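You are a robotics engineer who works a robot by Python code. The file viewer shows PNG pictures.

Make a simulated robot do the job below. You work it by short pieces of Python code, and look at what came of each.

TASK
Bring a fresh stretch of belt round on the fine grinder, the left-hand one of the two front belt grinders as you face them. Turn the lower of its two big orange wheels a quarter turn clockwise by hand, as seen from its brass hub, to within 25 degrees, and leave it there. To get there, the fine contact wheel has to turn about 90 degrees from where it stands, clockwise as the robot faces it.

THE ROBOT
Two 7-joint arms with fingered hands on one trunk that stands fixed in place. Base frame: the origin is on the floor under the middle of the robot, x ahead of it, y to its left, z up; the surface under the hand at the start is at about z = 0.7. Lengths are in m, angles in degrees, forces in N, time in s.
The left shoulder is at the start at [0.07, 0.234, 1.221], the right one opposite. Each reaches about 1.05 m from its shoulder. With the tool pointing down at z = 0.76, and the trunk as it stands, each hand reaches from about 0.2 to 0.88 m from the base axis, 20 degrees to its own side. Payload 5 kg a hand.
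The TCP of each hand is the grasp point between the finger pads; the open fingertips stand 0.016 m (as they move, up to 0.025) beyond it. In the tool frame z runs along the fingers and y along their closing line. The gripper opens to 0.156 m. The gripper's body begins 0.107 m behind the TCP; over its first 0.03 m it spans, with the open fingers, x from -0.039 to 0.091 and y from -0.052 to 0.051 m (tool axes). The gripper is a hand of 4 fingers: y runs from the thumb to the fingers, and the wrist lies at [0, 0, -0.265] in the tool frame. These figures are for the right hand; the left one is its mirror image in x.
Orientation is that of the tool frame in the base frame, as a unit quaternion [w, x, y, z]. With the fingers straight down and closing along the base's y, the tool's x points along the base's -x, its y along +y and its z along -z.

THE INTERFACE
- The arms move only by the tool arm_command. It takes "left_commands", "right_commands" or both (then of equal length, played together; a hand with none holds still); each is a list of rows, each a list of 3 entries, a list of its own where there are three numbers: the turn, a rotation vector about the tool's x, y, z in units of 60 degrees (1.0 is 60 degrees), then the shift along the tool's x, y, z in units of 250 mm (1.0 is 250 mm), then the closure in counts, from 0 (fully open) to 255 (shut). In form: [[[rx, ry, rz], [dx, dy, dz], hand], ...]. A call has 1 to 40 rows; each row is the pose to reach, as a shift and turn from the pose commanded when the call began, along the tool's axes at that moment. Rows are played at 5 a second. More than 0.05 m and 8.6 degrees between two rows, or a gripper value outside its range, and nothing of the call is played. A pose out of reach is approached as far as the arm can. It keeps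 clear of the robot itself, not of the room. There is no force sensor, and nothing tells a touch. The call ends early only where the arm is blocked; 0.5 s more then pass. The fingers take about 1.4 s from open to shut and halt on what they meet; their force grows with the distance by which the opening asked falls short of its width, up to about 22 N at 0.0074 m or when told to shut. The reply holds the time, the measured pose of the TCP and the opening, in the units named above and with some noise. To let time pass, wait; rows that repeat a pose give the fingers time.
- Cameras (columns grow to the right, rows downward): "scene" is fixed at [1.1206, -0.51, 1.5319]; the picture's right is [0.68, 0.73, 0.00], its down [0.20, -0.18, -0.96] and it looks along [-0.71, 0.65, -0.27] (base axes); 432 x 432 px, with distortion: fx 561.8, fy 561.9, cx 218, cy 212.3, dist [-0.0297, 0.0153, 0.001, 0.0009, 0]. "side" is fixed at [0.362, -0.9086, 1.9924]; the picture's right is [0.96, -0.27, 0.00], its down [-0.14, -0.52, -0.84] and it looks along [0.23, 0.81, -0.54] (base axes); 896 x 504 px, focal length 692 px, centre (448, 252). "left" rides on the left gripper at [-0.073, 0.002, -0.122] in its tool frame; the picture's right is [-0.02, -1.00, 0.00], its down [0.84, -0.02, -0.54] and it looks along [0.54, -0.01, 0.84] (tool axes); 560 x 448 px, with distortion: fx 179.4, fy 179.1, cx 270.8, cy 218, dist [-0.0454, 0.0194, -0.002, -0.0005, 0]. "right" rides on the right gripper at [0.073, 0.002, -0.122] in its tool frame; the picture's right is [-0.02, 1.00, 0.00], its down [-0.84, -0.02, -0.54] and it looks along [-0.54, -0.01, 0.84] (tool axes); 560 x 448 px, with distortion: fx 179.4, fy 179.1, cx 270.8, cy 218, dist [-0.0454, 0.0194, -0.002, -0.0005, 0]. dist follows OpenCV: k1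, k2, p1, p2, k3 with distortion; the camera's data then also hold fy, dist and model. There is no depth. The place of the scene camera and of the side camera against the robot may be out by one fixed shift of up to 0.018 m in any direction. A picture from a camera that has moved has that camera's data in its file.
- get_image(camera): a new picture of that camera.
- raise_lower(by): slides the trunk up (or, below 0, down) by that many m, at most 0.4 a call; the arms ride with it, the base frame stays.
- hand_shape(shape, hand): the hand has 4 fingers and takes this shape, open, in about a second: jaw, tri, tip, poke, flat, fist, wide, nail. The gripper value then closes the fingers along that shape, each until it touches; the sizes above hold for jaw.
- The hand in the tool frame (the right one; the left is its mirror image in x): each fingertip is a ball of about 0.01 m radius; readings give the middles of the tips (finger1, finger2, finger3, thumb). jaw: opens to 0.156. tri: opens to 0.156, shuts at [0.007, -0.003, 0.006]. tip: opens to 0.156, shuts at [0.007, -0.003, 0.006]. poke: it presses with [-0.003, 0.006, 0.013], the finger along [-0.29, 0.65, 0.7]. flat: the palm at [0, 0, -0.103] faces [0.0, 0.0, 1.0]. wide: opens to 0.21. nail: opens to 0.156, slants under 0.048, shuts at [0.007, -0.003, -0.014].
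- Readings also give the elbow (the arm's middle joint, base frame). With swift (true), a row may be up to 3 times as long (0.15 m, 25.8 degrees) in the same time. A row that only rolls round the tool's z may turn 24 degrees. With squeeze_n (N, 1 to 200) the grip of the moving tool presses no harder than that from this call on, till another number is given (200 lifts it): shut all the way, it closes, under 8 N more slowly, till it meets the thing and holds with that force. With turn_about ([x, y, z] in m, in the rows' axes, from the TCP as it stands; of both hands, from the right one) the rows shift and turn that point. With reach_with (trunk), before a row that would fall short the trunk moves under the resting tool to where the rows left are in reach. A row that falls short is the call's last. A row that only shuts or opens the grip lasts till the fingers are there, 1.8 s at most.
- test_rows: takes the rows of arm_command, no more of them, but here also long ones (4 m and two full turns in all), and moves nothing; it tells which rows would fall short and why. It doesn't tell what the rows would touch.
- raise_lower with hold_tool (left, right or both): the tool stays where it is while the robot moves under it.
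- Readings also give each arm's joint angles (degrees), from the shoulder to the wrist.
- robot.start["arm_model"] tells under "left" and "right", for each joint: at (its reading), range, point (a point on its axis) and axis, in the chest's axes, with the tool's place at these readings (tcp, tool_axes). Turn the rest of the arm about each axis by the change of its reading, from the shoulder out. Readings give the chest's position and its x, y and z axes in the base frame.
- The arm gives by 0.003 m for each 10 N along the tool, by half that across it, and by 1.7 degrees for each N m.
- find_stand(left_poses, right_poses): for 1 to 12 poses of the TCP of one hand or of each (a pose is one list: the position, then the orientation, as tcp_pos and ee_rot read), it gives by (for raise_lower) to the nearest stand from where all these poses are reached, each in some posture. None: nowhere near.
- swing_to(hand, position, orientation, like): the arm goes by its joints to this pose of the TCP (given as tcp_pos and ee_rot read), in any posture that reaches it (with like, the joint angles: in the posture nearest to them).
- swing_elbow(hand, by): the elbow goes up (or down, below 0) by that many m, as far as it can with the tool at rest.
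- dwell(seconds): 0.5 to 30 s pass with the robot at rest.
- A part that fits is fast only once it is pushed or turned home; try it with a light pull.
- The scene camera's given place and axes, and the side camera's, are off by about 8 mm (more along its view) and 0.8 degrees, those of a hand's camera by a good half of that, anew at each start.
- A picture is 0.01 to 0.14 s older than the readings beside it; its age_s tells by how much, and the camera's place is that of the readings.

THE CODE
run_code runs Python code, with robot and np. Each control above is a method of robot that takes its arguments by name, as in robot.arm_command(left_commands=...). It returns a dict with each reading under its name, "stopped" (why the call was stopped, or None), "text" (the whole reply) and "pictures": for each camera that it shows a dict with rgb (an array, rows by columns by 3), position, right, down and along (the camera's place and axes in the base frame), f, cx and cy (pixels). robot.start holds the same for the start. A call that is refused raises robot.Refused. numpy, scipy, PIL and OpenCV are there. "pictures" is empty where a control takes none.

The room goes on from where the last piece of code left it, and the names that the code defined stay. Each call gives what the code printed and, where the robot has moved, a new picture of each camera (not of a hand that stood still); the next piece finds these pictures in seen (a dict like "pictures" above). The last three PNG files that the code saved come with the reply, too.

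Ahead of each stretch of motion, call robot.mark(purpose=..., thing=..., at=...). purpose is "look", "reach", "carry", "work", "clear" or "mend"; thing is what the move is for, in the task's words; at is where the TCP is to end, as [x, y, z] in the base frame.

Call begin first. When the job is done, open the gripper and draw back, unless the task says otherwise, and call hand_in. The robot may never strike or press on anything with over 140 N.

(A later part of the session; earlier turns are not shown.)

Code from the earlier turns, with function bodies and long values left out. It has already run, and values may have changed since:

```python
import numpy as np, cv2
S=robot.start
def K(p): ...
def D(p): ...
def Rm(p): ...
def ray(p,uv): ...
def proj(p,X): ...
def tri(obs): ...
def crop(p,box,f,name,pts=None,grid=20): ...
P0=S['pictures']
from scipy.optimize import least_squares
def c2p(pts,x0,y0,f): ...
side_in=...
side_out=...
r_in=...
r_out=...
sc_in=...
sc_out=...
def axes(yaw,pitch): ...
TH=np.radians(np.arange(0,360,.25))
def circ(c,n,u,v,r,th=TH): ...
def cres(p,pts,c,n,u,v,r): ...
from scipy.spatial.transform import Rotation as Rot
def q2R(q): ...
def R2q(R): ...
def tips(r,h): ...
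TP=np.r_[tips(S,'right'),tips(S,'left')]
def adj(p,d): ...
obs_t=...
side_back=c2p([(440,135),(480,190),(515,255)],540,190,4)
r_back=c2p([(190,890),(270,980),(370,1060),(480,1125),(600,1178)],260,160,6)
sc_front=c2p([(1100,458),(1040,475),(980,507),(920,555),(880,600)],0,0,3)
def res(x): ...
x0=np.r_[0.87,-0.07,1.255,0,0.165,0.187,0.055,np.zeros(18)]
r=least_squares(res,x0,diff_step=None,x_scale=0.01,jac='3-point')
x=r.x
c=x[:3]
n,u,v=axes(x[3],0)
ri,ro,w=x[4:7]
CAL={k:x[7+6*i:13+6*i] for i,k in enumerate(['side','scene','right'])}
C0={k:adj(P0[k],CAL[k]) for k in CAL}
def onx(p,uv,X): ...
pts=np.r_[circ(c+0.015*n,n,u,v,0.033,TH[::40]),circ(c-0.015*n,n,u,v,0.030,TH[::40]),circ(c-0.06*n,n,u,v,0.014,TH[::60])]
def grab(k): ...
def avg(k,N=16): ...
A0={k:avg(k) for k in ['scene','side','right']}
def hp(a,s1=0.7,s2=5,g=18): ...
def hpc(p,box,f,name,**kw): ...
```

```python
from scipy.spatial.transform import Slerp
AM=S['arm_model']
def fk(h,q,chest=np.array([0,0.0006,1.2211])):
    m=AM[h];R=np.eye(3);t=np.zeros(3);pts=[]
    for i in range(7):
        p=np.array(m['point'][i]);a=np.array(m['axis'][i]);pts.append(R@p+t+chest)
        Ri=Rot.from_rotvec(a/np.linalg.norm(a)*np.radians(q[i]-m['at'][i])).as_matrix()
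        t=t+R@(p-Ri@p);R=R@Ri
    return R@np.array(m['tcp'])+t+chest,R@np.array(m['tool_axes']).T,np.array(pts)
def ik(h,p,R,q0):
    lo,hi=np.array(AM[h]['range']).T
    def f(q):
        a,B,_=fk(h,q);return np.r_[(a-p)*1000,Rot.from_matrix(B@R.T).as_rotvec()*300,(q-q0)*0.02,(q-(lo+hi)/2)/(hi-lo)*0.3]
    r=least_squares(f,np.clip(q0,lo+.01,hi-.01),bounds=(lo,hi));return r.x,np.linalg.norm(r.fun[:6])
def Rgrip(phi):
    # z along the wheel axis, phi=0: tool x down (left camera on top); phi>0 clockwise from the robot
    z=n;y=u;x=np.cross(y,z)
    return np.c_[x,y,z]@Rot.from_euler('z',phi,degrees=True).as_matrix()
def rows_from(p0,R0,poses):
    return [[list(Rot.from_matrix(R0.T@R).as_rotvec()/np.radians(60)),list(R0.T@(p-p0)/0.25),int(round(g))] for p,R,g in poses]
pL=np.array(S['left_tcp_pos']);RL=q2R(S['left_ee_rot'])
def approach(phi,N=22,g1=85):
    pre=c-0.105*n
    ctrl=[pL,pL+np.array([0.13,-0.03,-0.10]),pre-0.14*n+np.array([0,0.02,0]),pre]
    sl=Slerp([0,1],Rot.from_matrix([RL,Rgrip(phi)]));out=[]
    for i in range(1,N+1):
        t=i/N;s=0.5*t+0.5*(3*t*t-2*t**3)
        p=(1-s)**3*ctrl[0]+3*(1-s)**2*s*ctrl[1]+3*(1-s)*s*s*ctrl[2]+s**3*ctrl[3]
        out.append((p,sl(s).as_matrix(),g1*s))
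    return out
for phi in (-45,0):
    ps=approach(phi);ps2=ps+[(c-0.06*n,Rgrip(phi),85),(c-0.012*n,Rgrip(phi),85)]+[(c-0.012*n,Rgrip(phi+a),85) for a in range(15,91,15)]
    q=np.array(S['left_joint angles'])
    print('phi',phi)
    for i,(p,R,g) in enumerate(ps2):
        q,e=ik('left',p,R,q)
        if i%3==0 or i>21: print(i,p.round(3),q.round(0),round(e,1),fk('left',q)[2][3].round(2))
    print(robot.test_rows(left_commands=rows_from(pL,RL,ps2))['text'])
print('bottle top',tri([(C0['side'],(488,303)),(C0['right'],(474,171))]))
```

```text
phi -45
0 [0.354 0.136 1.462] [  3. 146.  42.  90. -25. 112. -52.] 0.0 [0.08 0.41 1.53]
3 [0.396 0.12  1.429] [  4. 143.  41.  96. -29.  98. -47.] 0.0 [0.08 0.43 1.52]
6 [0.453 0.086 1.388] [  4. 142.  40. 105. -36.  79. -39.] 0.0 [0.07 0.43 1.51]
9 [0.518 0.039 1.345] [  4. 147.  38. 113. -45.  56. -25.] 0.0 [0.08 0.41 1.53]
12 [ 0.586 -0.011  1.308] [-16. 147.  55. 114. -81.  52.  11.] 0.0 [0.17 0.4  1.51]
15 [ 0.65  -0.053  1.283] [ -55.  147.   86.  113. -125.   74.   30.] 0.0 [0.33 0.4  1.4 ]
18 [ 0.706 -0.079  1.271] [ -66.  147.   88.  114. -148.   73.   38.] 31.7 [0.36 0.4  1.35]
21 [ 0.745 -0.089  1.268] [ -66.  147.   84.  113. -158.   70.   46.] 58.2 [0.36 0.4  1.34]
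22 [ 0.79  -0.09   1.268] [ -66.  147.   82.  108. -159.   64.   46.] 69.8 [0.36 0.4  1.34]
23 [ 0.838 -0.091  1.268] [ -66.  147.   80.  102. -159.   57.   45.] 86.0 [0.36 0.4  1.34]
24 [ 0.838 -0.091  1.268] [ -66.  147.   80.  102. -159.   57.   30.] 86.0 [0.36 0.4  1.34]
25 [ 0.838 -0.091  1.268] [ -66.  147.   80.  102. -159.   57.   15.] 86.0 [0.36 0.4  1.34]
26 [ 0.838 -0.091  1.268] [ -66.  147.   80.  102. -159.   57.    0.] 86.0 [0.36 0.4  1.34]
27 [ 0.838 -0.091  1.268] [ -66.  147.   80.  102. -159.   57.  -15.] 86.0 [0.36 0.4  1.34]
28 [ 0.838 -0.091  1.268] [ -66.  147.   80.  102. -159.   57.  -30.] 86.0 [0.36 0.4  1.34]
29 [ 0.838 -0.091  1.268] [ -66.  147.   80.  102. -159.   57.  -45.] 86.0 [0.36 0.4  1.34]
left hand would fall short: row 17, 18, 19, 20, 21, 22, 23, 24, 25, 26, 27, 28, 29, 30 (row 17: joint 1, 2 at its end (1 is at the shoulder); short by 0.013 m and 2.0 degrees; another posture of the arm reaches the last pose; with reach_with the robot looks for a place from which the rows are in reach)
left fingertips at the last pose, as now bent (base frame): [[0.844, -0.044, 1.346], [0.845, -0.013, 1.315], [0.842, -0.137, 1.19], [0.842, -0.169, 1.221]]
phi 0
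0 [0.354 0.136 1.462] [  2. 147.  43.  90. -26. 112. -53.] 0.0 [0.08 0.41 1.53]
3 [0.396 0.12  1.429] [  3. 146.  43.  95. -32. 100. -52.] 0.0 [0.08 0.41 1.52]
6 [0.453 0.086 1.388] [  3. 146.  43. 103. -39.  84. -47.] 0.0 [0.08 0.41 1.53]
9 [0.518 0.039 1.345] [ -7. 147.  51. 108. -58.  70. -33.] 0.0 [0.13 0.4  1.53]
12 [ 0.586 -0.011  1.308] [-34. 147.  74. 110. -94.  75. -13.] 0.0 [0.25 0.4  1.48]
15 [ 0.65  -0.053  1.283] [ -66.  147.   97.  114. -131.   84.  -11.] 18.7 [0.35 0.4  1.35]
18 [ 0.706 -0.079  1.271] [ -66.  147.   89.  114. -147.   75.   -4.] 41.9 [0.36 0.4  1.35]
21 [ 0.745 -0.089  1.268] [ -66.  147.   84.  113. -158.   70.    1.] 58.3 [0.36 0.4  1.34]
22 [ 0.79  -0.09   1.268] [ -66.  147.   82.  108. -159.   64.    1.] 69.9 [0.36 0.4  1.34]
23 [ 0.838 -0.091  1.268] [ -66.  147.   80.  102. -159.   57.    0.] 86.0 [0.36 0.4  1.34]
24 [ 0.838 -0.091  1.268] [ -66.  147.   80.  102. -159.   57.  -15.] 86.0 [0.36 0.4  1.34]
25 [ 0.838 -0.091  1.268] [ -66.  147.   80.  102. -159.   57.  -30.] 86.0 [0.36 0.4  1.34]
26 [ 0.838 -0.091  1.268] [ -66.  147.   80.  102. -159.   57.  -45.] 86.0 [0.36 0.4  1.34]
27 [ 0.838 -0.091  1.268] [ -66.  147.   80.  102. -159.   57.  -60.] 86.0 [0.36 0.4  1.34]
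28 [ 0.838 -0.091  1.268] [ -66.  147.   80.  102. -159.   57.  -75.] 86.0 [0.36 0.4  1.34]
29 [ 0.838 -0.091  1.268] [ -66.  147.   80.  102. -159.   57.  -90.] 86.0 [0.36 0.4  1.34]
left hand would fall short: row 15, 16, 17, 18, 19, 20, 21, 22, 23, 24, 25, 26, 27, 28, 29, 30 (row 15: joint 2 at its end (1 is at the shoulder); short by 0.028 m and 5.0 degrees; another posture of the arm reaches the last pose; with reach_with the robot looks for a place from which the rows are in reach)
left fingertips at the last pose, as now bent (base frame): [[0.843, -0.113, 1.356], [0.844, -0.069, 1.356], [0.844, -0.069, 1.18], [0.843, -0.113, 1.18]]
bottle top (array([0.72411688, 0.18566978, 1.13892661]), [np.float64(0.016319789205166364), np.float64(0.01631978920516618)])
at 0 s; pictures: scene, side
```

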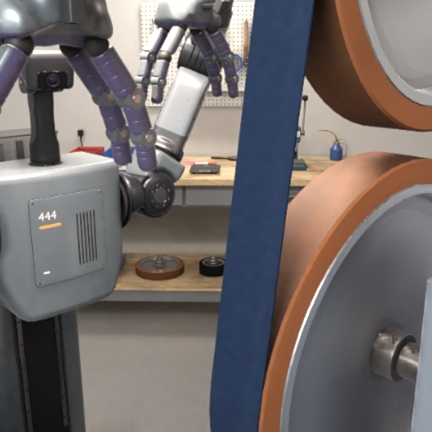

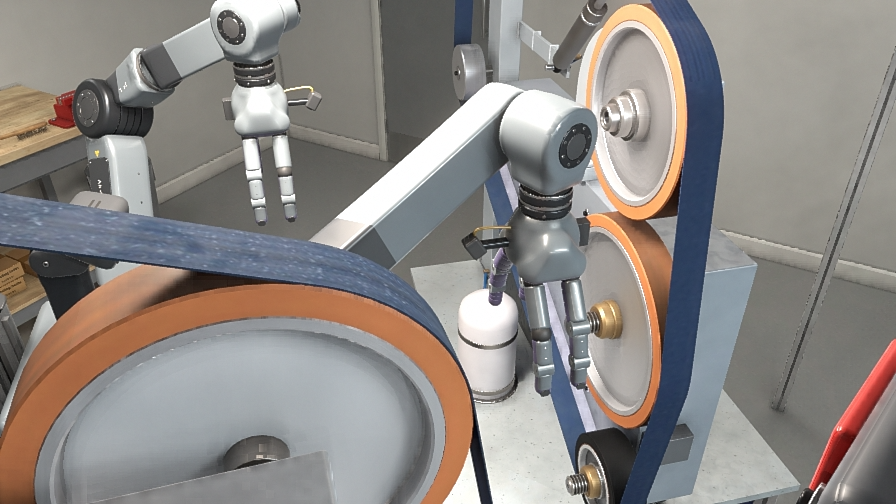

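```python
pR=np.array(S['right_tcp_pos']);RR=q2R(S['right_ee_rot'])
def approachR(phi,N=18,g1=85):
    pre=c-0.105*n
    ctrl=[pR,pR+np.array([0.0,0.05,-0.06]),pre-0.07*n,pre]
    sl=Slerp([0,1],Rot.from_matrix([RR,Rgrip(phi)]));out=[]
    for i in range(1,N+1):
        t=i/N;s=0.5*t+0.5*(3*t*t-2*t**3)
        p=(1-s)**3*ctrl[0]+3*(1-s)**2*s*ctrl[1]+3*(1-s)*s*s*ctrl[2]+s**3*ctrl[3]
        out.append((p,sl(s).as_matrix(),g1*s))
    return out
for phi in (-45,0,45):
    ps=approachR(phi);ps2=ps+[(c-0.06*n,Rgrip(phi),85),(c-0.012*n,Rgrip(phi),85)]+[(c-0.012*n,Rgrip(phi+a),85) for a in range(15,91,15)]
    q=np.array(S['right_joint angles'])
    print('phi',phi)
    for i,(p,R,g) in enumerate(ps2):
        q,e=ik('right',p,R,q)
        if i%3==0 or i in(17,19,25): print(i,p.round(3),q.round(0),round(e,1),fk('right',q)[2][3].round(2))
    print(robot.test_rows(right_commands=rows_from(pR,RR,ps2))['text'])
# left postures
rng=np.random.default_rng(0);q0=np.array(S['left_joint angles']);sol=[]
lo,hi=np.array(AM['left']['range']).T
for i in range(60):
    q,e=ik('left',c-0.105*n,Rgrip(-45),rng.uniform(lo,hi))
    if e<1: sol.append(q)
sol.sort(key=lambda q:np.abs(q-q0).max())
for q in sol[:14]:
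    path=np.array([fk('left',q0+(q-q0)*s)[0] for s in np.linspace(0,1,21)])
    a,b=path[0],path[-1];d=(b-a)/np.linalg.norm(b-a);dev=np.linalg.norm(np.cross(path-a,d),axis=1).max()
    print(q.round(0),fk('left',q)[2][3].round(2),round(dev,2),path.max(0).round(2),path.min(0).round(2))
```

```text
phi -45
0 [ 0.64  -0.272  1.427] [ 150.   25. -127.   59.  136. -111.  -65.] 0.0 [ 0.25 -0.36  1.5 ]
3 [ 0.643 -0.244  1.398] [ 157.   32. -128.   82.  128.  -96.  -61.] 0.0 [ 0.21 -0.39  1.5 ]
6 [ 0.654 -0.199  1.357] [ 163.   36. -130.  105.  113.  -79.  -52.] 0.0 [ 0.18 -0.42  1.5 ]
9 [ 0.674 -0.147  1.315] [ 163.   36. -135.  122.   88.  -64.  -36.] 0.0 [ 0.18 -0.42  1.5 ]
12 [ 0.702 -0.108  1.284] [ 157.   34. -141.  129.   53.  -61.  -17.] 0.0 [ 0.21 -0.41  1.49]
15 [ 0.73  -0.091  1.27 ] [ 149.   32. -146.  127.   24.  -64.   -6.] 0.0 [ 0.25 -0.4   1.47]
17 [ 0.745 -0.089  1.268] [ 144.   33. -147.  125.   12.  -66.   -5.] 0.0 [ 0.27 -0.41  1.45]
18 [ 0.79  -0.09   1.268] [ 141.   31. -146.  117.   11.  -61.   -4.] 0.0 [ 0.29 -0.4   1.44]
19 [ 0.838 -0.091  1.268] [ 136.   28. -145.  108.   11.  -57.   -4.] 0.0 [ 0.31 -0.38  1.43]
21 [ 0.838 -0.091  1.268] [ 129.   34. -136.  107.    9.  -59.   17.] 0.0 [ 0.32 -0.41  1.39]
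24 [ 0.838 -0.091  1.268] [ 117.   40. -122.  107.    5.  -61.   52.] 0.0 [ 0.33 -0.44  1.33]
25 [ 0.838 -0.091  1.268] [ 113.   41. -118.  107.    4.  -62.   64.] 0.0 [ 0.34 -0.44  1.32]
every row is in reach
right fingertips at the last pose, as now bent (base frame): [[0.844, -0.013, 1.315], [0.843, -0.044, 1.346], [0.841, -0.168, 1.223], [0.842, -0.136, 1.192]]
phi 0
0 [ 0.64  -0.272  1.427] [ 150.   25. -127.   59.  136. -111.  -64.] 0.0 [ 0.25 -0.36  1.5 ]
3 [ 0.643 -0.244  1.398] [ 158.   34. -128.   82.  131.  -94.  -55.] 0.0 [ 0.2  -0.41  1.5 ]
6 [ 0.654 -0.199  1.357] [ 164.   41. -131.  106.  117.  -73.  -40.] 0.0 [ 0.17 -0.44  1.49]
9 [ 0.674 -0.147  1.315] [ 166.   42. -137.  124.   89.  -56.  -15.] 0.0 [ 0.16 -0.45  1.48]
12 [ 0.702 -0.108  1.284] [ 157.   40. -141.  130.   49.  -55.   15.] 0.0 [ 0.2  -0.45  1.47]
15 [ 0.73  -0.091  1.27 ] [ 146.   38. -143.  128.   21.  -63.   32.] 0.0 [ 0.26 -0.43  1.45]
17 [ 0.745 -0.089  1.268] [ 141.   36. -144.  124.   11.  -67.   37.] 0.0 [ 0.28 -0.42  1.43]
18 [ 0.79  -0.09   1.268] [ 138.   34. -143.  117.   10.  -62.   37.] 0.0 [ 0.29 -0.41  1.43]
19 [ 0.838 -0.091  1.268] [ 134.   31. -142.  108.   10.  -58.   38.] 0.0 [ 0.31 -0.39  1.42]
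21 [ 0.838 -0.091  1.268] [ 126.   36. -133.  107.    8.  -60.   60.] 0.0 [ 0.33 -0.42  1.38]
24 [ 0.838 -0.091  1.268] [ 114.   41. -119.  107.    4.  -62.   95.] 0.0 [ 0.34 -0.44  1.32]
25 [ 0.838 -0.091  1.268] [ 110.   42. -115.  106.    3.  -62.  107.] 0.0 [ 0.34 -0.44  1.3 ]
every row is in reach
right fingertips at the last pose, as now bent (base frame): [[0.843, -0.068, 1.356], [0.842, -0.112, 1.356], [0.842, -0.112, 1.182], [0.843, -0.068, 1.182]]
phi 45
0 [ 0.64  -0.272  1.427] [ 150.   25. -127.   59.  137. -111.  -63.] 0.0 [ 0.25 -0.36  1.5 ]
3 [ 0.643 -0.244  1.398] [ 158.   36. -128.   81.  134.  -93.  -50.] 0.0 [ 0.2  -0.42  1.49]
6 [ 0.654 -0.199  1.357] [ 166.   45. -132.  105.  123.  -69.  -30.] 0.0 [ 0.16 -0.46  1.47]
9 [ 0.674 -0.147  1.315] [ 169.   47. -142.  125.   93.  -47.    4.] 0.0 [ 0.14 -0.47  1.47]
12 [ 0.702 -0.108  1.284] [ 155.   47. -142.  131.   43.  -49.   47.] 0.0 [ 0.2  -0.48  1.44]
15 [ 0.73  -0.091  1.27 ] [ 142.   42. -140.  128.   17.  -62.   70.] 0.0 [ 0.26 -0.45  1.42]
17 [ 0.745 -0.089  1.268] [ 136.   39. -139.  124.   10.  -68.   77.] 0.0 [ 0.29 -0.44  1.41]
18 [ 0.79  -0.09   1.268] [ 133.   37. -138.  116.    9.  -64.   78.] 0.0 [ 0.3  -0.43  1.4 ]
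19 [ 0.838 -0.091  1.268] [ 130.   34. -137.  107.    9.  -59.   78.] 0.0 [ 0.32 -0.41  1.4 ]
21 [ 0.838 -0.091  1.268] [ 122.   38. -128.  107.    7.  -61.  101.] 0.0 [ 0.33 -0.43  1.36]
24 [ 0.838 -0.091  1.268] [ 110.   42. -114.  106.    3.  -62.  136.] 0.0 [ 0.34 -0.44  1.3 ]
25 [ 0.838 -0.091  1.268] [ 106.   42. -110.  106.    2.  -63.  149.] 0.0 [ 0.34 -0.45  1.29]
every row is in reach
right fingertips at the last pose, as now bent (base frame): [[0.841, -0.136, 1.346], [0.841, -0.167, 1.315], [0.843, -0.044, 1.192], [0.844, -0.013, 1.223]]
[ 106.   22.  -90.  104. -164.   81.   43.] [0.4  0.33 1.31] 0.49 [0.77 0.51 1.47] [ 0.34 -0.09  1.14]
[ 106.   22.  -90.  104. -164.   81.   43.] [0.4  0.33 1.31] 0.49 [0.77 0.51 1.47] [ 0.34 -0.09  1.14]
[ 106.   22.  -90.  104. -164.   81.   43.] [0.4  0.33 1.31] 0.49 [0.77 0.51 1.47] [ 0.34 -0.09  1.14]
[ 106.   22.  -90.  104. -164.   81.   43.] [0.4  0.33 1.31] 0.49 [0.77 0.51 1.47] [ 0.34 -0.09  1.14]
[ 106.   22.  -90.  104. -164.   81.   43.] [0.4  0.33 1.31] 0.49 [0.77 0.51 1.47] [ 0.34 -0.09  1.14]
[ 115.   20.  -99.  103. -158.   79.   51.] [0.38 0.32 1.36] 0.47 [0.77 0.5  1.47] [ 0.34 -0.09  1.15]
[ 143.    3. -126.  100. -138.   66.   74.] [0.3  0.23 1.49] 0.4 [0.74 0.46 1.48] [ 0.34 -0.09  1.21]
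[ 27. -23. -25. 113. 143.  58. -32.] [0.24 0.08 0.95] 0.57 [0.8  0.64 1.6 ] [ 0.31 -0.09  1.12]
[ 27. -23. -25. 113. 143.  58. -32.] [0.24 0.08 0.95] 0.57 [0.8  0.64 1.6 ] [ 0.31 -0.09  1.12]
[ 27. -23. -25. 113. 143.  58. -32.] [0.24 0.08 0.95] 0.57 [0.8  0.64 1.6 ] [ 0.31 -0.09  1.12]
[ 33. -15. -28. 112. 146.  64. -24.] [0.28 0.13 0.95] 0.56 [0.8  0.64 1.61] [ 0.3  -0.09  1.16]
[ 36. -10. -30. 112. 149.  67. -20.] [0.3  0.16 0.96] 0.56 [0.81 0.64 1.61] [ 0.29 -0.09  1.18]
[  46.   -0.  -52.  101.  -34.  -73. -172.] [0.34 0.21 0.99] 0.46 [0.86 0.42 1.5 ] [ 0.34 -0.09  1.24]
[  46.   -0.  -52.  101.  -34.  -73. -172.] [0.34 0.21 0.99] 0.46 [0.86 0.42 1.5 ] [ 0.34 -0.09  1.24]
at 0 s; pictures: scene, side
```

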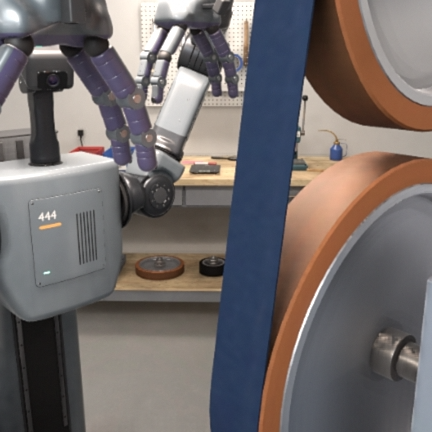

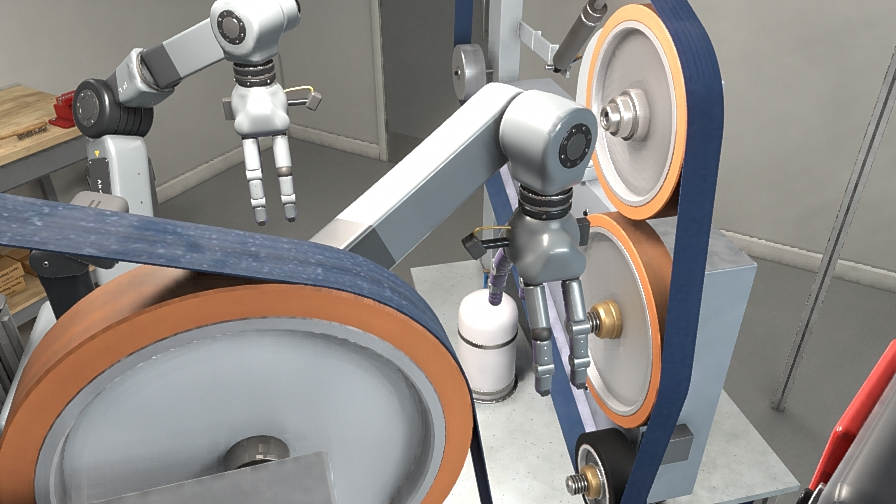

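```python
l_out=[(x/3-.33,y/3-.33) for x,y in [(1670,350),(1610,385),(1560,450),(1535,540),(1550,615),(1600,670),(1670,703)]]
l_in=[(x/3-.33,y/3-.33) for x,y in [(1670,378),(1620,410),(1580,470),(1565,540),(1580,605),(1625,652),(1670,676)]]
rr_in=[(x/3-.33,y/3-.33) for x,y in [(10,17),(80,70),(160,112),(230,125),(285,105),(310,55),(310,5)]]
rr_out=[(x/3-.33,y/3-.33) for x,y in [(10,128),(100,168),(180,188),(260,194),(320,172),(348,110),(347,30)]]
s_in=[(x/2-.25,y/2-.25) for x,y in [(70,980),(80,900),(140,810),(240,735),(380,665),(540,633),(680,650),(800,710),(870,790),(890,880),(850,990)]]
def res2(x):
    cc=x[:3];nn,uu,vv=axes(x[3],0)
    return np.r_[cres(C0['left'],l_out,cc,nn,uu,vv,x[5]),cres(C0['left'],l_in,cc,nn,uu,vv,x[4]),cres(C0['right'],rr_in,cc,nn,uu,vv,x[4]),0.5*np.array(cres(C0['right'],rr_out,cc,nn,uu,vv,x[5])),(x[4]-ri)*300,(x[5]-ro)*300]
r2=least_squares(res2,[0.338,-0.52,1.307,-np.pi/2,ri,ro],x_scale=0.01,jac='3-point');print(r2.x.round(3),np.degrees(r2.x[3]),r2.fun.round(1))
def res3(x):
    cc=x[:3];nn,uu,vv=axes(x[3],0);return cres(C0['side'],s_in,cc,nn,uu,vv,ri)
r3=least_squares(res3,[0.36,-0.57,1.65,-np.pi/2],x_scale=0.01,jac='3-point');print(r3.x.round(3),np.degrees(r3.x[3]),r3.fun.round(1))
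t=robot.test_rows(right_commands=rows_from(pR,RR,approachR(-45)));print({k:v for k,v in t.items()})
def onz(p,uv,Z):
    o,d=ray(p,uv);return o+d*(Z-o[2])/d[2]
print('bottle base',onz(C0['side'],(489,385),0.7),onz(C0['right'],(417,163),0.7))
```

```text
[ 0.342 -0.527  1.275 -1.486  0.158  0.179] -85.15193860781528 [ 2.4 -1.5  0.1  2.4  0.4 -0.6  1.4  0.5 -2.6 -0.8  1.  -0.8 -1.4 -0.7  5.1  0.4 -2.2 -1.4  0.5  0.1 -0.3 -2.8 -2.6 -1.2  0.1  1.   1.2  0.4  0.1
 -0.1]
[ 0.31  -0.504  1.534 -1.524] -87.3101354545595 [-0.8  1.6  0.1 -3.   0.2  2.8  1.1 -2.  -1.1  0.9  0.5]
{'stopped': None, 'text': 'every row is in reach\nright fingertips at the last pose, as now bent (base frame): [[0.75, -0.042, 1.192], [0.751, -0.011, 1.223], [0.748, -0.134, 1.346], [0.748, -0.165, 1.315]]', 'every row is in reach': '', 'right fingertips at the last pose, as now bent (base frame)': [[0.75, -0.042, 1.192], [0.751, -0.011, 1.223], [0.748, -0.134, 1.346], [0.748, -0.165, 1.315]], 'pictures': {}}
bottle base [0.81389567 0.3739576  0.7       ] [0.82685152 0.42338345 0.7       ]
at 0 s; pictures: scene, side
```

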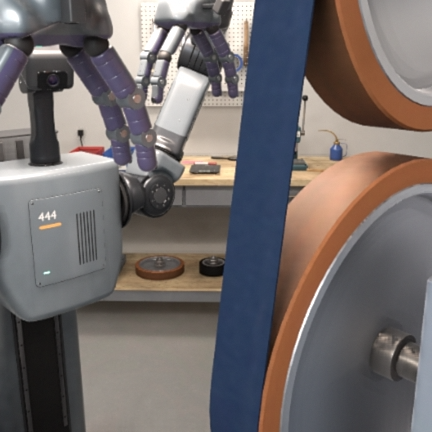

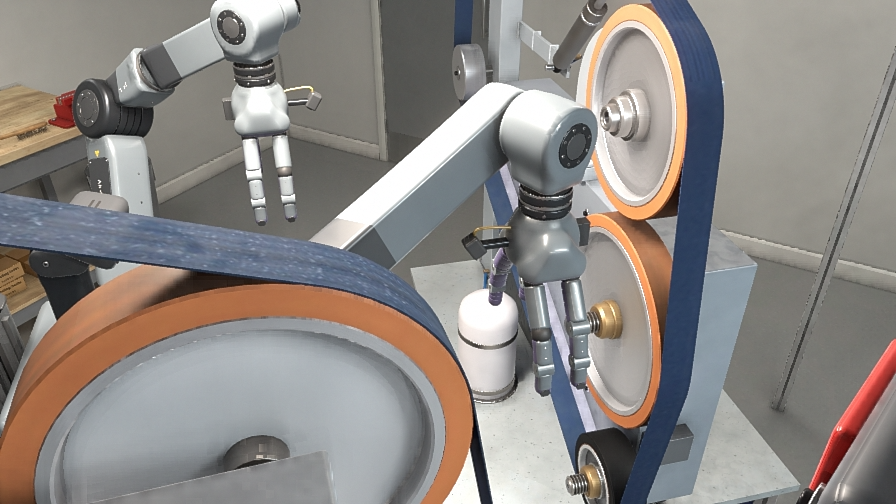

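```python
import time
q0=np.array(S['left_joint angles']);lo,hi=np.array(AM['left']['range']).T
pre=c-0.105*n
def qpath(x,ss):
    qa,qb,qg=x[:7],x[7:14],x[14:21]
    return np.array([(1-s)**3*q0+3*(1-s)**2*s*qa+3*(1-s)*s*s*qb+s**3*qg for s in ss])
ss=np.linspace(0,1,15)
def cost(x):
    Q=qpath(x,ss);F=[fk('left',q) for q in Q]
    P=np.array([f[0] for f in F]);Rs=[f[1] for f in F]
    dr=np.array([Rot.from_matrix(Rs[i+1]@Rs[i].T).as_rotvec() for i in range(len(Rs)-1)])
    lim=np.maximum(0,Q[1:]-(hi-12*ss[1:,None]))+np.maximum(0,(lo+12*ss[1:,None])-Q[1:])
    return np.r_[np.diff(P,axis=0).ravel()*10,dr.ravel()*1.5,np.diff(Q,axis=0).ravel()*0.012,(P[-1]-pre)*300,(Rs[-1][:,2]-n)*100,lim.ravel()*0.1,max(0,-60-Q[-1,6])*0.1]
best=[]
for qg in ([70,15,-65,104,-10,-78,-52],[120,20,-100,103,-150,78,50]):
    qg=np.array(qg,float);x0=np.r_[q0+(qg-q0)/3,q0+2*(qg-q0)/3,qg]
    t0=time.time();r=least_squares(cost,x0,max_nfev=40);best.append(r.x);print('cost',r.cost,time.time()-t0)
    for q in qpath(r.x,np.linspace(0,1,11)):
        p,R,J=fk('left',q);print(q.round(0),p.round(2),R[:,2].round(2),'x',R[:,0].round(2),'el',J[3].round(2))
    ps=[(fk('left',q)[0],fk('left',q)[1],0) for q in qpath(r.x,np.linspace(0,1,33))[1:]]
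    print(robot.test_rows(left_commands=rows_from(pL,RL,ps))['text'])
```

```text
cost 2.1309233423627787 1.9397835731506348
[  2. 147.  43.  88. -24. 115. -52.] [0.34 0.14 1.47] [ 0. -0. -1.] x [-1. -0. -0.] el [0.08 0.41 1.53]
[  9. 136.  33. 100. -18.  95. -49.] [0.37 0.13 1.44] [ 0.1  -0.35 -0.93] x [-0.99 -0.09 -0.08] el [0.06 0.47 1.49]
[ 16. 125.  20. 111. -15.  76. -49.] [0.41 0.12 1.41] [ 0.2  -0.63 -0.75] x [-0.97 -0.21 -0.09] el [0.04 0.52 1.43]
[ 23. 114.   5. 121. -15.  56. -50.] [0.45 0.11 1.38] [ 0.31 -0.8  -0.51] x [-0.94 -0.33 -0.05] el [0.04 0.55 1.37]
[ 30. 103. -10. 129. -16.  37. -53.] [0.49 0.1  1.36] [ 0.41 -0.88 -0.25] x [-0.9  -0.43  0.01] el [0.06 0.58 1.3 ]
[ 37.  92. -26. 134. -18.  18. -56.] [0.53 0.08 1.35] [ 0.51 -0.86 -0.02] x [-0.85 -0.51  0.11] el [0.09 0.59 1.24]
[ 45.  80. -42. 136. -20.  -2. -60.] [0.57 0.05 1.34] [ 0.62 -0.77  0.14] x [-0.78 -0.58  0.22] el [0.15 0.58 1.18]
[ 52.  67. -55. 135. -21. -21. -63.] [0.61 0.02 1.32] [ 0.73 -0.65  0.21] x [-0.67 -0.65  0.35] el [0.21 0.55 1.13]
[ 59.  52. -66. 130. -21. -41. -64.] [ 0.66 -0.01  1.3 ] [ 0.85 -0.49  0.2 ] x [-0.52 -0.71  0.47] el [0.28 0.49 1.11]
[ 65.  36. -73. 120. -18. -61. -64.] [ 0.7  -0.05  1.27] [ 0.95 -0.29  0.12] x [-0.31 -0.76  0.57] el [0.35 0.41 1.1 ]
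[ 72.  18. -76. 105. -13. -82. -60.] [ 0.74 -0.09  1.27] [ 1.   -0.02  0.  ] x [-0.02 -0.74  0.67] el [0.4  0.31 1.12]
left hand would fall short: row 18, 19, 20, 21, 22, 23, 24, 25, 26, 27, 28, 29, 30, 31, 32 (row 18: joint 4 at its end (1 is at the shoulder); short by 0.005 m and 2.0 degrees; another posture of the arm reaches the last pose; with reach_with the robot looks for a place from which the rows are in reach)
left fingertips at the last pose, as now bent (base frame): [[0.749, -0.131, 1.188], [0.749, -0.164, 1.217], [0.751, -0.046, 1.348], [0.752, -0.014, 1.319]]
cost 1.9891137544234314 3.822558879852295
[  2. 147.  43.  88. -24. 115. -52.] [0.34 0.14 1.47] [ 0. -0. -1.] x [-1. -0. -0.] el [0.08 0.41 1.53]
[ 13. 129.  36. 106. -29.  91. -51.] [0.37 0.14 1.43] [ 0.29 -0.3  -0.91] x [-0.95 -0.03 -0.3 ] el [0.04 0.49 1.46]
[ 26. 114.  25. 119. -40.  75. -47.] [0.4  0.15 1.4 ] [ 0.5  -0.46 -0.73] x [-0.85 -0.13 -0.5 ] el [0.03 0.55 1.37]
[ 39. 101.  12. 129. -55.  66. -42.] [0.42 0.15 1.37] [ 0.64 -0.52 -0.57] x [-0.74 -0.21 -0.64] el [0.05 0.58 1.3 ]
[ 52.  89.  -4. 134. -73.  62. -35.] [0.46 0.13 1.35] [ 0.73 -0.53 -0.44] x [-0.63 -0.26 -0.73] el [0.1  0.59 1.24]
[ 66.  78. -22. 136. -92.  62. -27.] [0.5  0.1  1.34] [ 0.79 -0.51 -0.35] x [-0.54 -0.29 -0.79] el [0.16 0.57 1.21]
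[  79.   67.  -40.  134. -111.   65.  -18.] [0.55 0.06 1.33] [ 0.85 -0.44 -0.29] x [-0.45 -0.31 -0.83] el [0.23 0.55 1.22]
[  92.   56.  -58.  130. -129.   69.   -8.] [0.6  0.02 1.31] [ 0.91 -0.34 -0.25] x [-0.36 -0.32 -0.87] el [0.29 0.51 1.25]
[ 104.   44.  -76.  123. -142.   73.    3.] [ 0.65 -0.02  1.3 ] [ 0.96 -0.22 -0.19] x [-0.25 -0.32 -0.92] el [0.33 0.46 1.29]
[ 114.   31.  -92.  114. -151.   77.   15.] [ 0.7  -0.05  1.28] [ 0.99 -0.1  -0.1 ] x [-0.12 -0.29 -0.95] el [0.36 0.39 1.35]
[ 123.   17. -106.  102. -153.   77.   27.] [ 0.74 -0.09  1.27] [ 1.   -0.02 -0.  ] x [-0.01 -0.26 -0.97] el [0.36 0.31 1.4 ]
left hand would fall short: row 29, 30, 31, 32 (row 29: joint 1, 2 at its end (1 is at the shoulder); short by 0.011 m and 2.0 degrees; another posture of the arm reaches the last pose; with reach_with the robot looks for a place from which the rows are in reach)
left fingertips at the last pose, as now bent (base frame): [[0.752, 0.002, 1.267], [0.752, -0.009, 1.224], [0.748, -0.179, 1.27], [0.748, -0.168, 1.312]]
at 0 s; pictures: scene, side
```

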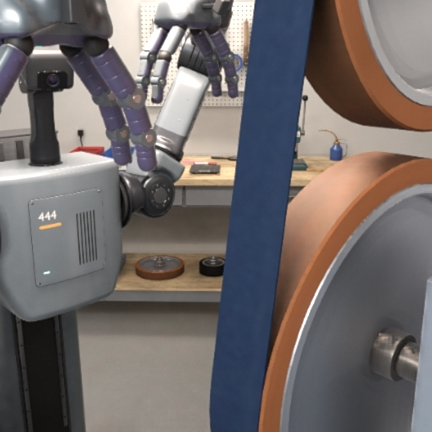

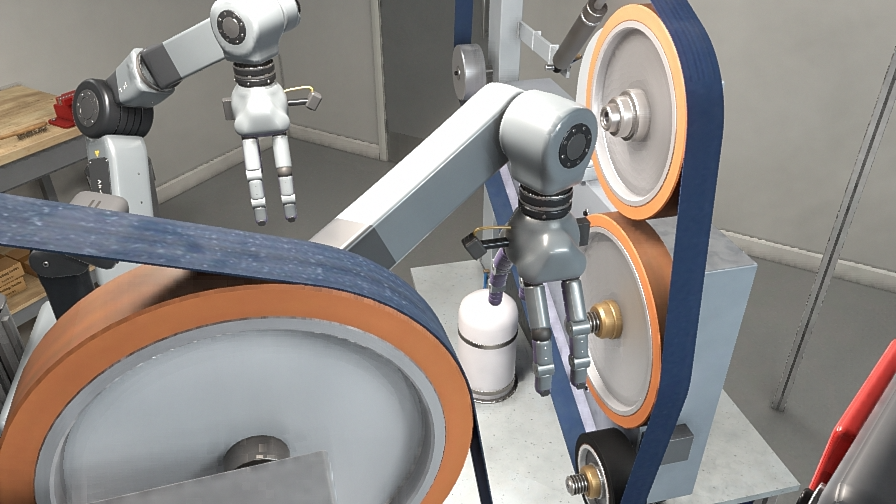

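```python
PHI0=-90
Rg=Rgrip(PHI0)
qg,e=ik('left',pre,Rg,np.array([72,18,-76,105,-13,-82,-20.]));print(qg.round(0),e)
s2=np.linspace(0,1,13)
def cost2(qm):
    Q=np.array([q0+(qm-q0)*s for s in s2]);F=[fk('left',q) for q in Q]
    P=np.array([f[0] for f in F]);d=(pre-pL)/np.linalg.norm(pre-pL)
    dev=np.cross(P-pL,d)
    return np.r_[dev.ravel()*3,(P[-1]-np.array([0.60,0.0,1.30]))*10,Rot.from_matrix(F[-1][1]@Rg.T).as_rotvec()*0.7,max(0,qm[1]-62)*.2,max(0,qm[5]+25)*.2,max(0,qm[3]-136)*.2,(qm-qg)*0.003]
r=least_squares(cost2,[52,62,-55,133,-21,-25,-30.]);qm=r.x;print(qm.round(1))
for s in s2:
    q=q0+(qm-q0)*s;p,R,J=fk('left',q);print(q.round(0),p.round(2),R[:,2].round(2),'x',R[:,0].round(2),'el',J[3].round(2),'wr',J[5].round(2))
pm,Rmid,_=fk('left',qm)
sl=Slerp([0,1],Rot.from_matrix([Rmid,Rg]));q=qm.copy()
for s in np.linspace(0,1,7)[1:]:
    q,e=ik('left',pm+(pre-pm)*s,sl(s).as_matrix(),q);print(q.round(0),round(e,1),fk('left',q)[2][3].round(2))
```

```text
[ 94.  23. -96. 107.   1. -83. -84.] 0.006713514744916289
[  35.6   52.1  -41.7  137.4   -2.8  -24.7 -118.2]
[  2. 147.  43.  88. -24. 115. -52.] [0.34 0.14 1.47] [ 0. -0. -1.] x [-1. -0. -0.] el [0.08 0.41 1.53] wr [0.34 0.14 1.73]
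[  5. 139.  36.  93. -23. 103. -58.] [0.38 0.16 1.46] [ 0.09 -0.24 -0.97] x [-1.    0.02 -0.09] el [0.07 0.45 1.5 ] wr [0.36 0.22 1.71]
[  8. 131.  29.  97. -21.  92. -63.] [0.42 0.17 1.45] [ 0.17 -0.45 -0.88] x [-0.98  0.01 -0.2 ] el [0.07 0.49 1.46] wr [0.38 0.29 1.68]
[ 11. 123.  22. 101. -19.  80. -69.] [0.46 0.18 1.44] [ 0.26 -0.63 -0.73] x [-0.95 -0.03 -0.3 ] el [0.06 0.52 1.43] wr [0.39 0.35 1.63]
[ 13. 115.  14. 105. -17.  68. -74.] [0.5  0.19 1.43] [ 0.33 -0.76 -0.56] x [-0.92 -0.12 -0.39] el [0.06 0.55 1.38] wr [0.41 0.39 1.58]
[ 16. 107.   7. 109. -15.  57. -80.] [0.53 0.19 1.42] [ 0.4  -0.84 -0.36] x [-0.87 -0.23 -0.44] el [0.07 0.57 1.33] wr [0.43 0.42 1.52]
[ 19.  99.   0. 113. -14.  45. -85.] [0.56 0.19 1.41] [ 0.46 -0.87 -0.17] x [-0.82 -0.35 -0.45] el [0.08 0.58 1.29] wr [0.44 0.42 1.46]
[ 22.  91.  -7. 117. -12.  33. -91.] [0.59 0.18 1.4 ] [ 0.52 -0.85 -0.  ] x [-0.78 -0.47 -0.41] el [0.1  0.59 1.24] wr [0.45 0.41 1.4 ]
[ 24.  84. -14. 121. -10.  22. -96.] [0.61 0.17 1.38] [ 0.57 -0.81  0.13] x [-0.74 -0.58 -0.35] el [0.12 0.58 1.19] wr [0.46 0.38 1.35]
[  27.   76.  -21.  125.   -8.   10. -102.] [0.63 0.14 1.37] [ 0.62 -0.76  0.22] x [-0.71 -0.66 -0.27] el [0.14 0.57 1.15] wr [0.46 0.34 1.31]
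[  30.   68.  -28.  129.   -6.   -1. -107.] [0.63 0.1  1.35] [ 0.66 -0.71  0.26] x [-0.68 -0.71 -0.18] el [0.17 0.55 1.11] wr [0.46 0.29 1.28]
[  33.   60.  -35.  133.   -5.  -13. -113.] [0.63 0.05 1.33] [ 0.69 -0.68  0.26] x [-0.67 -0.73 -0.1 ] el [0.2  0.53 1.07] wr [0.44 0.23 1.26]
[  36.   52.  -42.  137.   -3.  -25. -118.] [ 0.6  -0.    1.31] [ 0.71 -0.67  0.22] x [-0.68 -0.73 -0.05] el [0.23 0.5  1.05] wr [0.42 0.17 1.25]
[  40.   45.  -47.  135.   -7.  -36. -119.] 0.0 [0.26 0.46 1.03]
[  43.   37.  -51.  131.  -11.  -47. -119.] 0.0 [0.29 0.43 1.02]
[  47.   30.  -55.  126.  -16.  -57. -119.] 0.0 [0.31 0.38 1.02]
[  50.   22.  -57.  119.  -20.  -65. -119.] 0.0 [0.34 0.34 1.02]
[  53.   16.  -60.  112.  -23.  -72. -118.] 0.0 [0.36 0.3  1.03]
[  56.    9.  -61.  103.  -25.  -78. -117.] 0.0 [0.37 0.26 1.04]
at 0 s; pictures: none, as the robot has not moved
```

```python
PHI0=-160
Rg=Rgrip(PHI0)
qg,e=ik('left',pre,Rg,np.array([60,12,-65,104,-20,-80,-45.]));print(qg.round(0),e)
r=least_squares(cost2,[40,55,-45,133,-10,-25,-45.]);qm=r.x;print(qm.round(1))
for s in s2:
    q=q0+(qm-q0)*s;p,R,J=fk('left',q);print(q.round(0),p.round(2),R[:,2].round(2),'x',R[:,0].round(2),'el',J[3].round(2),'wr',J[5].round(2))
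pm,Rmid,_=fk('left',qm)
sl=Slerp([0,1],Rot.from_matrix([Rmid,Rg]));q=qm.copy()
for s in np.linspace(0,1,7)[1:]:
    q,e=ik('left',pm+(pre-pm)*s,sl(s).as_matrix(),q);print(q.round(0),round(e,1),fk('left',q)[2][3].round(2))
for a in (0,45,90,110):
    q,e=ik('left',c-0.012*n,Rgrip(PHI0+a),q);print(a,q.round(0),round(e,1),fk('left',q)[2][3].round(2))
```

```text
[ 60.  12. -65. 103. -22. -79. -43.] 0.00042985040788418987
[ 34.1  50.8 -40.7 137.3  -3.3 -24.7 -51.2]
[  2. 147.  43.  88. -24. 115. -52.] [0.34 0.14 1.47] [ 0. -0. -1.] x [-1. -0. -0.] el [0.08 0.41 1.53] wr [0.34 0.14 1.73]
[  5. 139.  36.  93. -23. 103. -52.] [0.38 0.16 1.46] [ 0.08 -0.24 -0.97] x [-1.   -0.07 -0.07] el [0.07 0.45 1.5 ] wr [0.36 0.22 1.71]
[  8. 131.  29.  97. -21.  92. -52.] [0.42 0.17 1.44] [ 0.17 -0.45 -0.88] x [-0.98 -0.16 -0.11] el [0.07 0.49 1.46] wr [0.38 0.29 1.68]
[ 10. 123.  22. 101. -19.  80. -52.] [0.46 0.18 1.44] [ 0.25 -0.63 -0.73] x [-0.96 -0.25 -0.11] el [0.06 0.52 1.42] wr [0.4  0.35 1.63]
[ 13. 115.  15. 105. -17.  68. -52.] [0.5  0.19 1.43] [ 0.33 -0.77 -0.55] x [-0.93 -0.35 -0.07] el [0.07 0.55 1.38] wr [0.41 0.39 1.57]
[ 16. 107.   8. 109. -16.  57. -52.] [0.53 0.19 1.42] [ 0.4  -0.85 -0.36] x [-0.9  -0.43  0.01] el [0.07 0.57 1.33] wr [0.43 0.42 1.51]
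[ 18.  99.   1. 113. -14.  45. -52.] [0.57 0.19 1.41] [ 0.46 -0.87 -0.16] x [-0.87 -0.48  0.12] el [0.08 0.58 1.28] wr [0.44 0.42 1.45]
[ 21.  91.  -6. 117. -12.  33. -52.] [0.59 0.18 1.4 ] [ 0.52 -0.86  0.01] x [-0.83 -0.5   0.26] el [0.1  0.59 1.23] wr [0.46 0.41 1.39]
[ 23.  83. -13. 121. -10.  22. -52.] [0.61 0.17 1.38] [ 0.57 -0.81  0.14] x [-0.78 -0.48  0.41] el [0.12 0.58 1.19] wr [0.46 0.38 1.34]
[ 26.  75. -20. 125.  -9.  10. -52.] [0.63 0.14 1.36] [ 0.62 -0.75  0.23] x [-0.72 -0.42  0.56] el [0.14 0.57 1.14] wr [0.47 0.34 1.3 ]
[ 29.  67. -27. 129.  -7.  -1. -51.] [0.63 0.1  1.34] [ 0.66 -0.7   0.27] x [-0.64 -0.34  0.69] el [0.17 0.55 1.1 ] wr [0.46 0.29 1.27]
[ 31.  59. -34. 133.  -5. -13. -51.] [0.63 0.05 1.33] [ 0.69 -0.67  0.26] x [-0.55 -0.25  0.8 ] el [0.2  0.53 1.07] wr [0.44 0.23 1.26]
[ 34.  51. -41. 137.  -3. -25. -51.] [ 0.6  -0.    1.31] [ 0.71 -0.67  0.23] x [-0.44 -0.16  0.89] el [0.22 0.49 1.04] wr [0.42 0.17 1.25]
[ 38.  43. -46. 135.  -8. -36. -52.] 0.0 [0.26 0.46 1.02]
[ 41.  36. -50. 131. -12. -47. -52.] 0.0 [0.28 0.42 1.01]
[ 45.  28. -53. 126. -17. -56. -52.] 0.0 [0.31 0.38 1.01]
[ 48.  21. -56. 119. -21. -64. -51.] 0.0 [0.33 0.33 1.01]
[ 51.  14. -58. 111. -24. -71. -50.] 0.0 [0.35 0.29 1.02]
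[ 54.   7. -60. 102. -27. -77. -48.] 0.0 [0.37 0.25 1.03]
0 [ 60.   5. -58.  86. -24. -66. -45.] 0.0 [0.38 0.24 1.06]
45 [ 69.  11. -69.  88. -16. -69. -81.] 0.0 [0.4  0.27 1.11]
90 [  80.   16.  -81.   89.   -8.  -71. -116.] 0.0 [0.41 0.3  1.16]
110 [  85.   17.  -87.   90.   -5.  -71. -132.] 0.0 [0.41 0.31 1.19]
at 0 s; pictures: none, as the robot has not moved
```

```python
def state(r,h='left'): return np.array(r[h+'_tcp_pos']),q2R(r[h+'_ee_rot'])
def brief(r): print({k:r[k] for k in ['stopped','time_s','left_tcp_pos','left_ee_rot','left_finger_gap','left_joint angles','left_elbow','left_fingertips','chest position'] if k in r})
robot.mark(purpose='reach',thing="brass hub of the fine grinder's lower orange wheel",at=[float(a) for a in pre])
r1=robot.swing_to(hand='left',position=[float(a) for a in pm],orientation=[float(a) for a in R2q(Rmid)],like=[float(a) for a in qm])
brief(r1)
p1,R1=state(r1)
if r1['stopped'] is None and np.linalg.norm(p1-pm)<0.01:
    sl=Slerp([0,1],Rot.from_matrix([R1,Rg]));N=9;ps=[]
    ctrl=[p1,p1+np.array([0.02,-0.04,-0.02]),pre-0.06*n,pre]
    for i in range(1,N+1):
        t=i/N;s=0.6*t+0.4*(3*t*t-2*t**3)
        ps.append(((1-s)**3*ctrl[0]+3*(1-s)**2*s*ctrl[1]+3*(1-s)*s*s*ctrl[2]+s**3*ctrl[3],sl(s).as_matrix(),85*t))
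    rows=rows_from(p1,R1,ps);t=robot.test_rows(left_commands=rows);print(t['text'])
    if 'every row is in reach' in t['text']:
        r2=robot.arm_command(left_commands=rows);brief(r2);print('aim',pre,R2q(Rg))
```

```text
Traceback (most recent call last):
  File "code14", line 5, in <module>
    r1=robot.swing_to(hand='left',position=[float(a) for a in pm],orientation=[float(a) for a in R2q(Rmid)],like=[float(a) for a in qm])
Refused: it found no way there; nothing moved
at 0 s; pictures: scene, side
```

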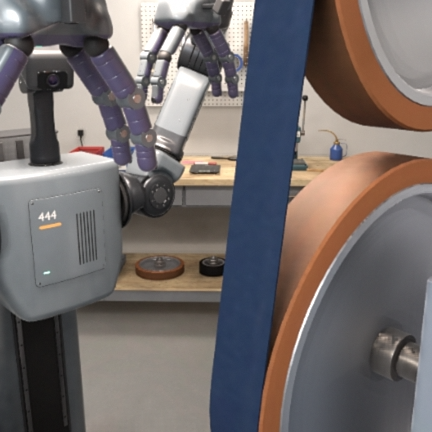

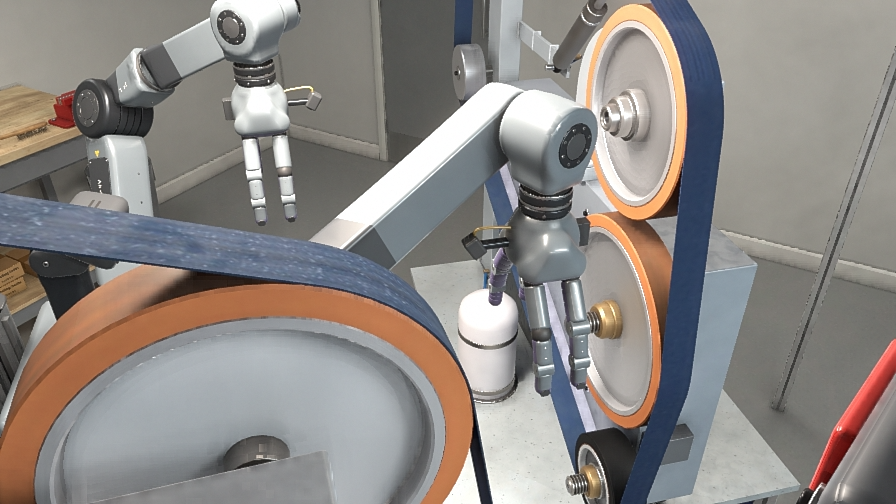

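```python
def lin_report(qa,qb):
    F=[fk('left',qa+(qb-qa)*s) for s in s2];P=np.array([f[0] for f in F]);W=np.array([f[2][5] for f in F])
    dl=lambda P:np.linalg.norm(P-(P[0]+np.outer(s2,P[-1]-P[0])),axis=1).max()
    return dict(end=P[-1].round(2),z=F[-1][1][:,2].round(2),dev=round(dl(P),3),wdev=round(dl(W),3),xmax=P[:,0].max().round(2),zmin=P[:,2].min().round(2))
cands=[[36,56,-38,130,-5,-22,-52],[32,62,-32,128,-6,-16,-52],[40,62,-38,132,-10,-15,-52],[70,68,-32,130,-95,55,-30],[27,72,-22,126,-9,14,-52]]
r1=None
for q in cands:
    q=np.array(q,float);print(q,lin_report(q0,q))
for q in cands:
    q=np.array(q,float);p,R,_=fk('left',q)
    try:
        r1=robot.swing_to(hand='left',position=[float(a) for a in p],orientation=[float(a) for a in R2q(R)],like=[float(a) for a in q]);print('took',q);brief(r1);break
    except robot.Refused as e: print(q,e)
```

```text
[ 36.  56. -38. 130.  -5. -22. -52.] {'end': array([0.67, 0.07, 1.31]), 'z': array([ 0.79, -0.57,  0.22]), 'dev': np.float64(0.148), 'wdev': np.float64(0.264), 'xmax': np.float64(0.68), 'zmin': np.float64(1.31)}
[ 32.  62. -32. 128.  -6. -16. -52.] {'end': array([0.68, 0.12, 1.32]), 'z': array([ 0.8 , -0.55,  0.22]), 'dev': np.float64(0.117), 'wdev': np.float64(0.233), 'xmax': np.float64(0.68), 'zmin': np.float64(1.32)}
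[ 40.  62. -38. 132. -10. -15. -52.] {'end': array([0.63, 0.06, 1.36]), 'z': array([ 0.71, -0.64,  0.29]), 'dev': np.float64(0.13), 'wdev': np.float64(0.242), 'xmax': np.float64(0.64), 'zmin': np.float64(1.36)}
[ 70.  68. -32. 130. -95.  55. -30.] {'end': array([0.53, 0.04, 1.35]), 'z': array([ 0.71, -0.65, -0.28]), 'dev': np.float64(0.25), 'wdev': np.float64(0.214), 'xmax': np.float64(0.56), 'zmin': np.float64(1.32)}
[ 27.  72. -22. 126.  -9.  14. -52.] {'end': array([0.61, 0.11, 1.36]), 'z': array([ 0.53, -0.81,  0.24]), 'dev': np.float64(0.08), 'wdev': np.float64(0.183), 'xmax': np.float64(0.61), 'zmin': np.float64(1.36)}
[ 36.  56. -38. 130.  -5. -22. -52.] it found no way there; nothing moved
[ 32.  62. -32. 128.  -6. -16. -52.] it found no way there; nothing moved
[ 40.  62. -38. 132. -10. -15. -52.] it found no way there; nothing moved
took [ 70.  68. -32. 130. -95.  55. -30.]
{'stopped': None, 'time_s': 3.9, 'left_tcp_pos': [0.5307, 0.0436, 1.3458], 'left_ee_rot': [0.461, 0.036, 0.799, -0.384], 'left_finger_gap': 0.156, 'left_joint angles': [15.4, 123.7, 10.1, 133.9, -39.7, 11.7, -61.6], 'left_elbow': [0.0487, 0.5262, 1.4229], 'left_fingertips': [[-0.0225, 0.0884, 0.0057], [0.022, 0.0877, 0.0056], [0.0218, -0.0876, 0.0061], [-0.0217, -0.0883, 0.0061]], 'chest position': [-0.0003, 0.0004, 1.2211]}
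at 4 s; pictures: scene, left, side
```

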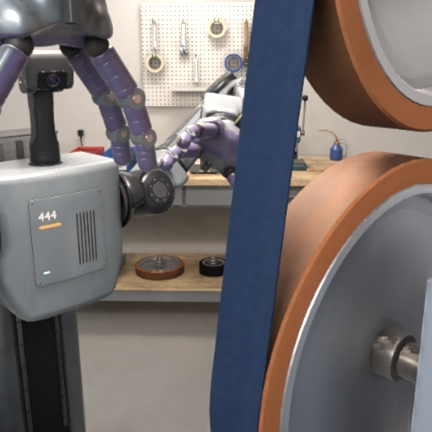

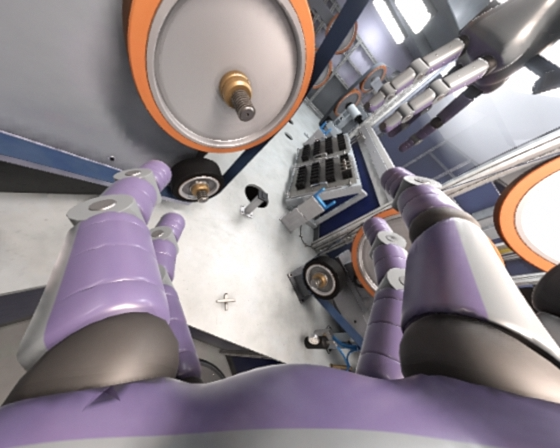

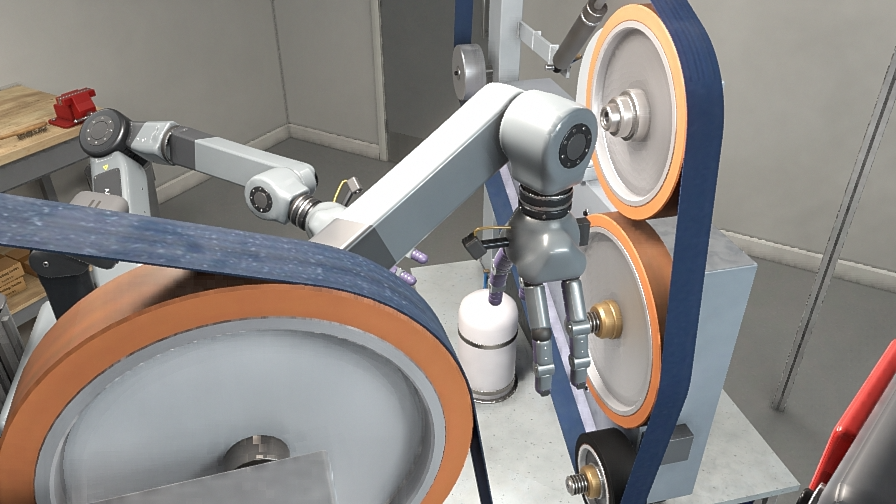

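```python
A1L=avg('left',12)
crop(A1L,(110,0,340,210),5,'c1.png',proj(A1L,np.r_[circ(c,n,u,v,ri,TH[::20]),circ(c,n,u,v,ro,TH[::20]),circ(c-0.065*n,n,u,v,0.015,TH[::60])]))
q1=np.array(r1['left_joint angles']);p1,R1=state(r1)
print(lin_report(q0,q1),fk('left',q1)[0],fk('left',q1)[2][5])
def cost3(qm,wdev=4):
    Q=np.array([q1+(qm-q1)*s for s in s2]);F=[fk('left',q) for q in Q]
    P=np.array([f[0] for f in F]);W=np.array([f[2][5] for f in F])
    dl=lambda P:(P-(P[0]+np.outer(s2,P[-1]-P[0]))).ravel()
    return np.r_[dl(P)*wdev,dl(W)*wdev,(P[-1]-np.array([0.63,0.0,1.30]))*8,Rot.from_matrix(F[-1][1]@Rg.T).as_rotvec()*0.5,max(0,qm[1]-65)*.2,max(0,qm[3]-135)*.2,(qm-qg)*0.002]
for init in ([34,51,-41,135,-3,-25,-51],[79,62,-40,134,-111,65,-18]):
  for wd in (2,5):
    r=least_squares(cost3,np.array(init,float),args=(wd,));print(r.x.round(0),lin_report(q1,r.x),fk('left',r.x)[2][3].round(2))
for phi in (-160,-110,-70):
    sl=Slerp([0,1],Rot.from_matrix([R1,Rgrip(phi)]))
    for bulge in (0,0.1,0.2):
        ps=[(p1+(pre-p1)*s+np.array([0,bulge,0])*np.sin(np.pi*s),sl(s).as_matrix(),0) for s in np.linspace(0,1,21)[1:]]
        print(phi,bulge,robot.test_rows(left_commands=rows_from(p1,R1,ps))['text'][:190].split('\n')[0])
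```

```text
{'end': array([0.53, 0.04, 1.35]), 'z': array([ 0.71, -0.65, -0.28]), 'dev': np.float64(0.075), 'wdev': np.float64(0.039), 'xmax': np.float64(0.54), 'zmin': np.float64(1.34)} [0.53068082 0.04492393 1.34606167] [0.34262206 0.21576055 1.4199673 ]
[ 23.  54. -33. 135. -24. -16. -35.] {'end': array([0.6 , 0.04, 1.3 ]), 'z': array([ 0.72, -0.63,  0.3 ]), 'dev': np.float64(0.077), 'wdev': np.float64(0.079), 'xmax': np.float64(0.61), 'zmin': np.float64(1.3)} [0.18 0.51 1.03]
[  5.  65.  -9. 135. -49.   2.   1.] {'end': array([0.57, 0.08, 1.29]), 'z': array([ 0.66, -0.71,  0.24]), 'dev': np.float64(0.019), 'wdev': np.float64(0.036), 'xmax': np.float64(0.57), 'zmin': np.float64(1.29)} [0.12 0.55 1.07]
[  19.   28.   -8.  133. -138.   38.   65.] {'end': array([0.62, 0.02, 1.3 ]), 'z': array([ 0.8 , -0.57,  0.21]), 'dev': np.float64(0.052), 'wdev': np.float64(0.077), 'xmax': np.float64(0.62), 'zmin': np.float64(1.29)} [0.2  0.4  0.94]
[  14.   65.   -2.  135. -116.   17.   76.] {'end': array([0.58, 0.07, 1.29]), 'z': array([ 0.74, -0.65,  0.17]), 'dev': np.float64(0.02), 'wdev': np.float64(0.032), 'xmax': np.float64(0.58), 'zmin': np.float64(1.29)} [0.14 0.55 1.08]
-160 0 left hand would fall short: row 17, 18, 19, 20 (row 17: joint 1, 2 at its end (1 is at the shoulder); short by 0.013 m and 6.0 degrees; another posture of the arm reaches the last pose; with
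-160 0.1 left hand would fall short: row 18, 19, 20 (row 18: joint 1, 2 at its end (1 is at the shoulder); short by 0.006 m and 1.0 degrees; another posture of the arm reaches the last pose; with rea
-160 0.2 every row is in reach
-110 0 left hand would fall short: row 17, 18, 19, 20 (row 17: joint 1, 2 at its end (1 is at the shoulder); short by 0.011 m and 3.0 degrees; another posture of the arm reaches the last pose; with
-110 0.1 left hand would fall short: row 18, 19, 20 (row 18: joint 1, 2 at its end (1 is at the shoulder); short by 0.004 m and 1.0 degrees; another posture of the arm reaches the last pose; with rea
-110 0.2 every row is in reach
-70 0 left hand would fall short: row 17, 18, 19, 20 (row 17: joint 1, 2 at its end (1 is at the shoulder); short by 0.011 m and 2.0 degrees; another posture of the arm reaches the last pose; with
-70 0.1 left hand would fall short: row 18, 19, 20 (row 18: joint 1, 2 at its end (1 is at the shoulder); short by 0.004 m and 0.0 degrees; another posture of the arm reaches the last pose; with rea
-70 0.2 every row is in reach
at 4 s; pictures: scene, side, c1.png
```

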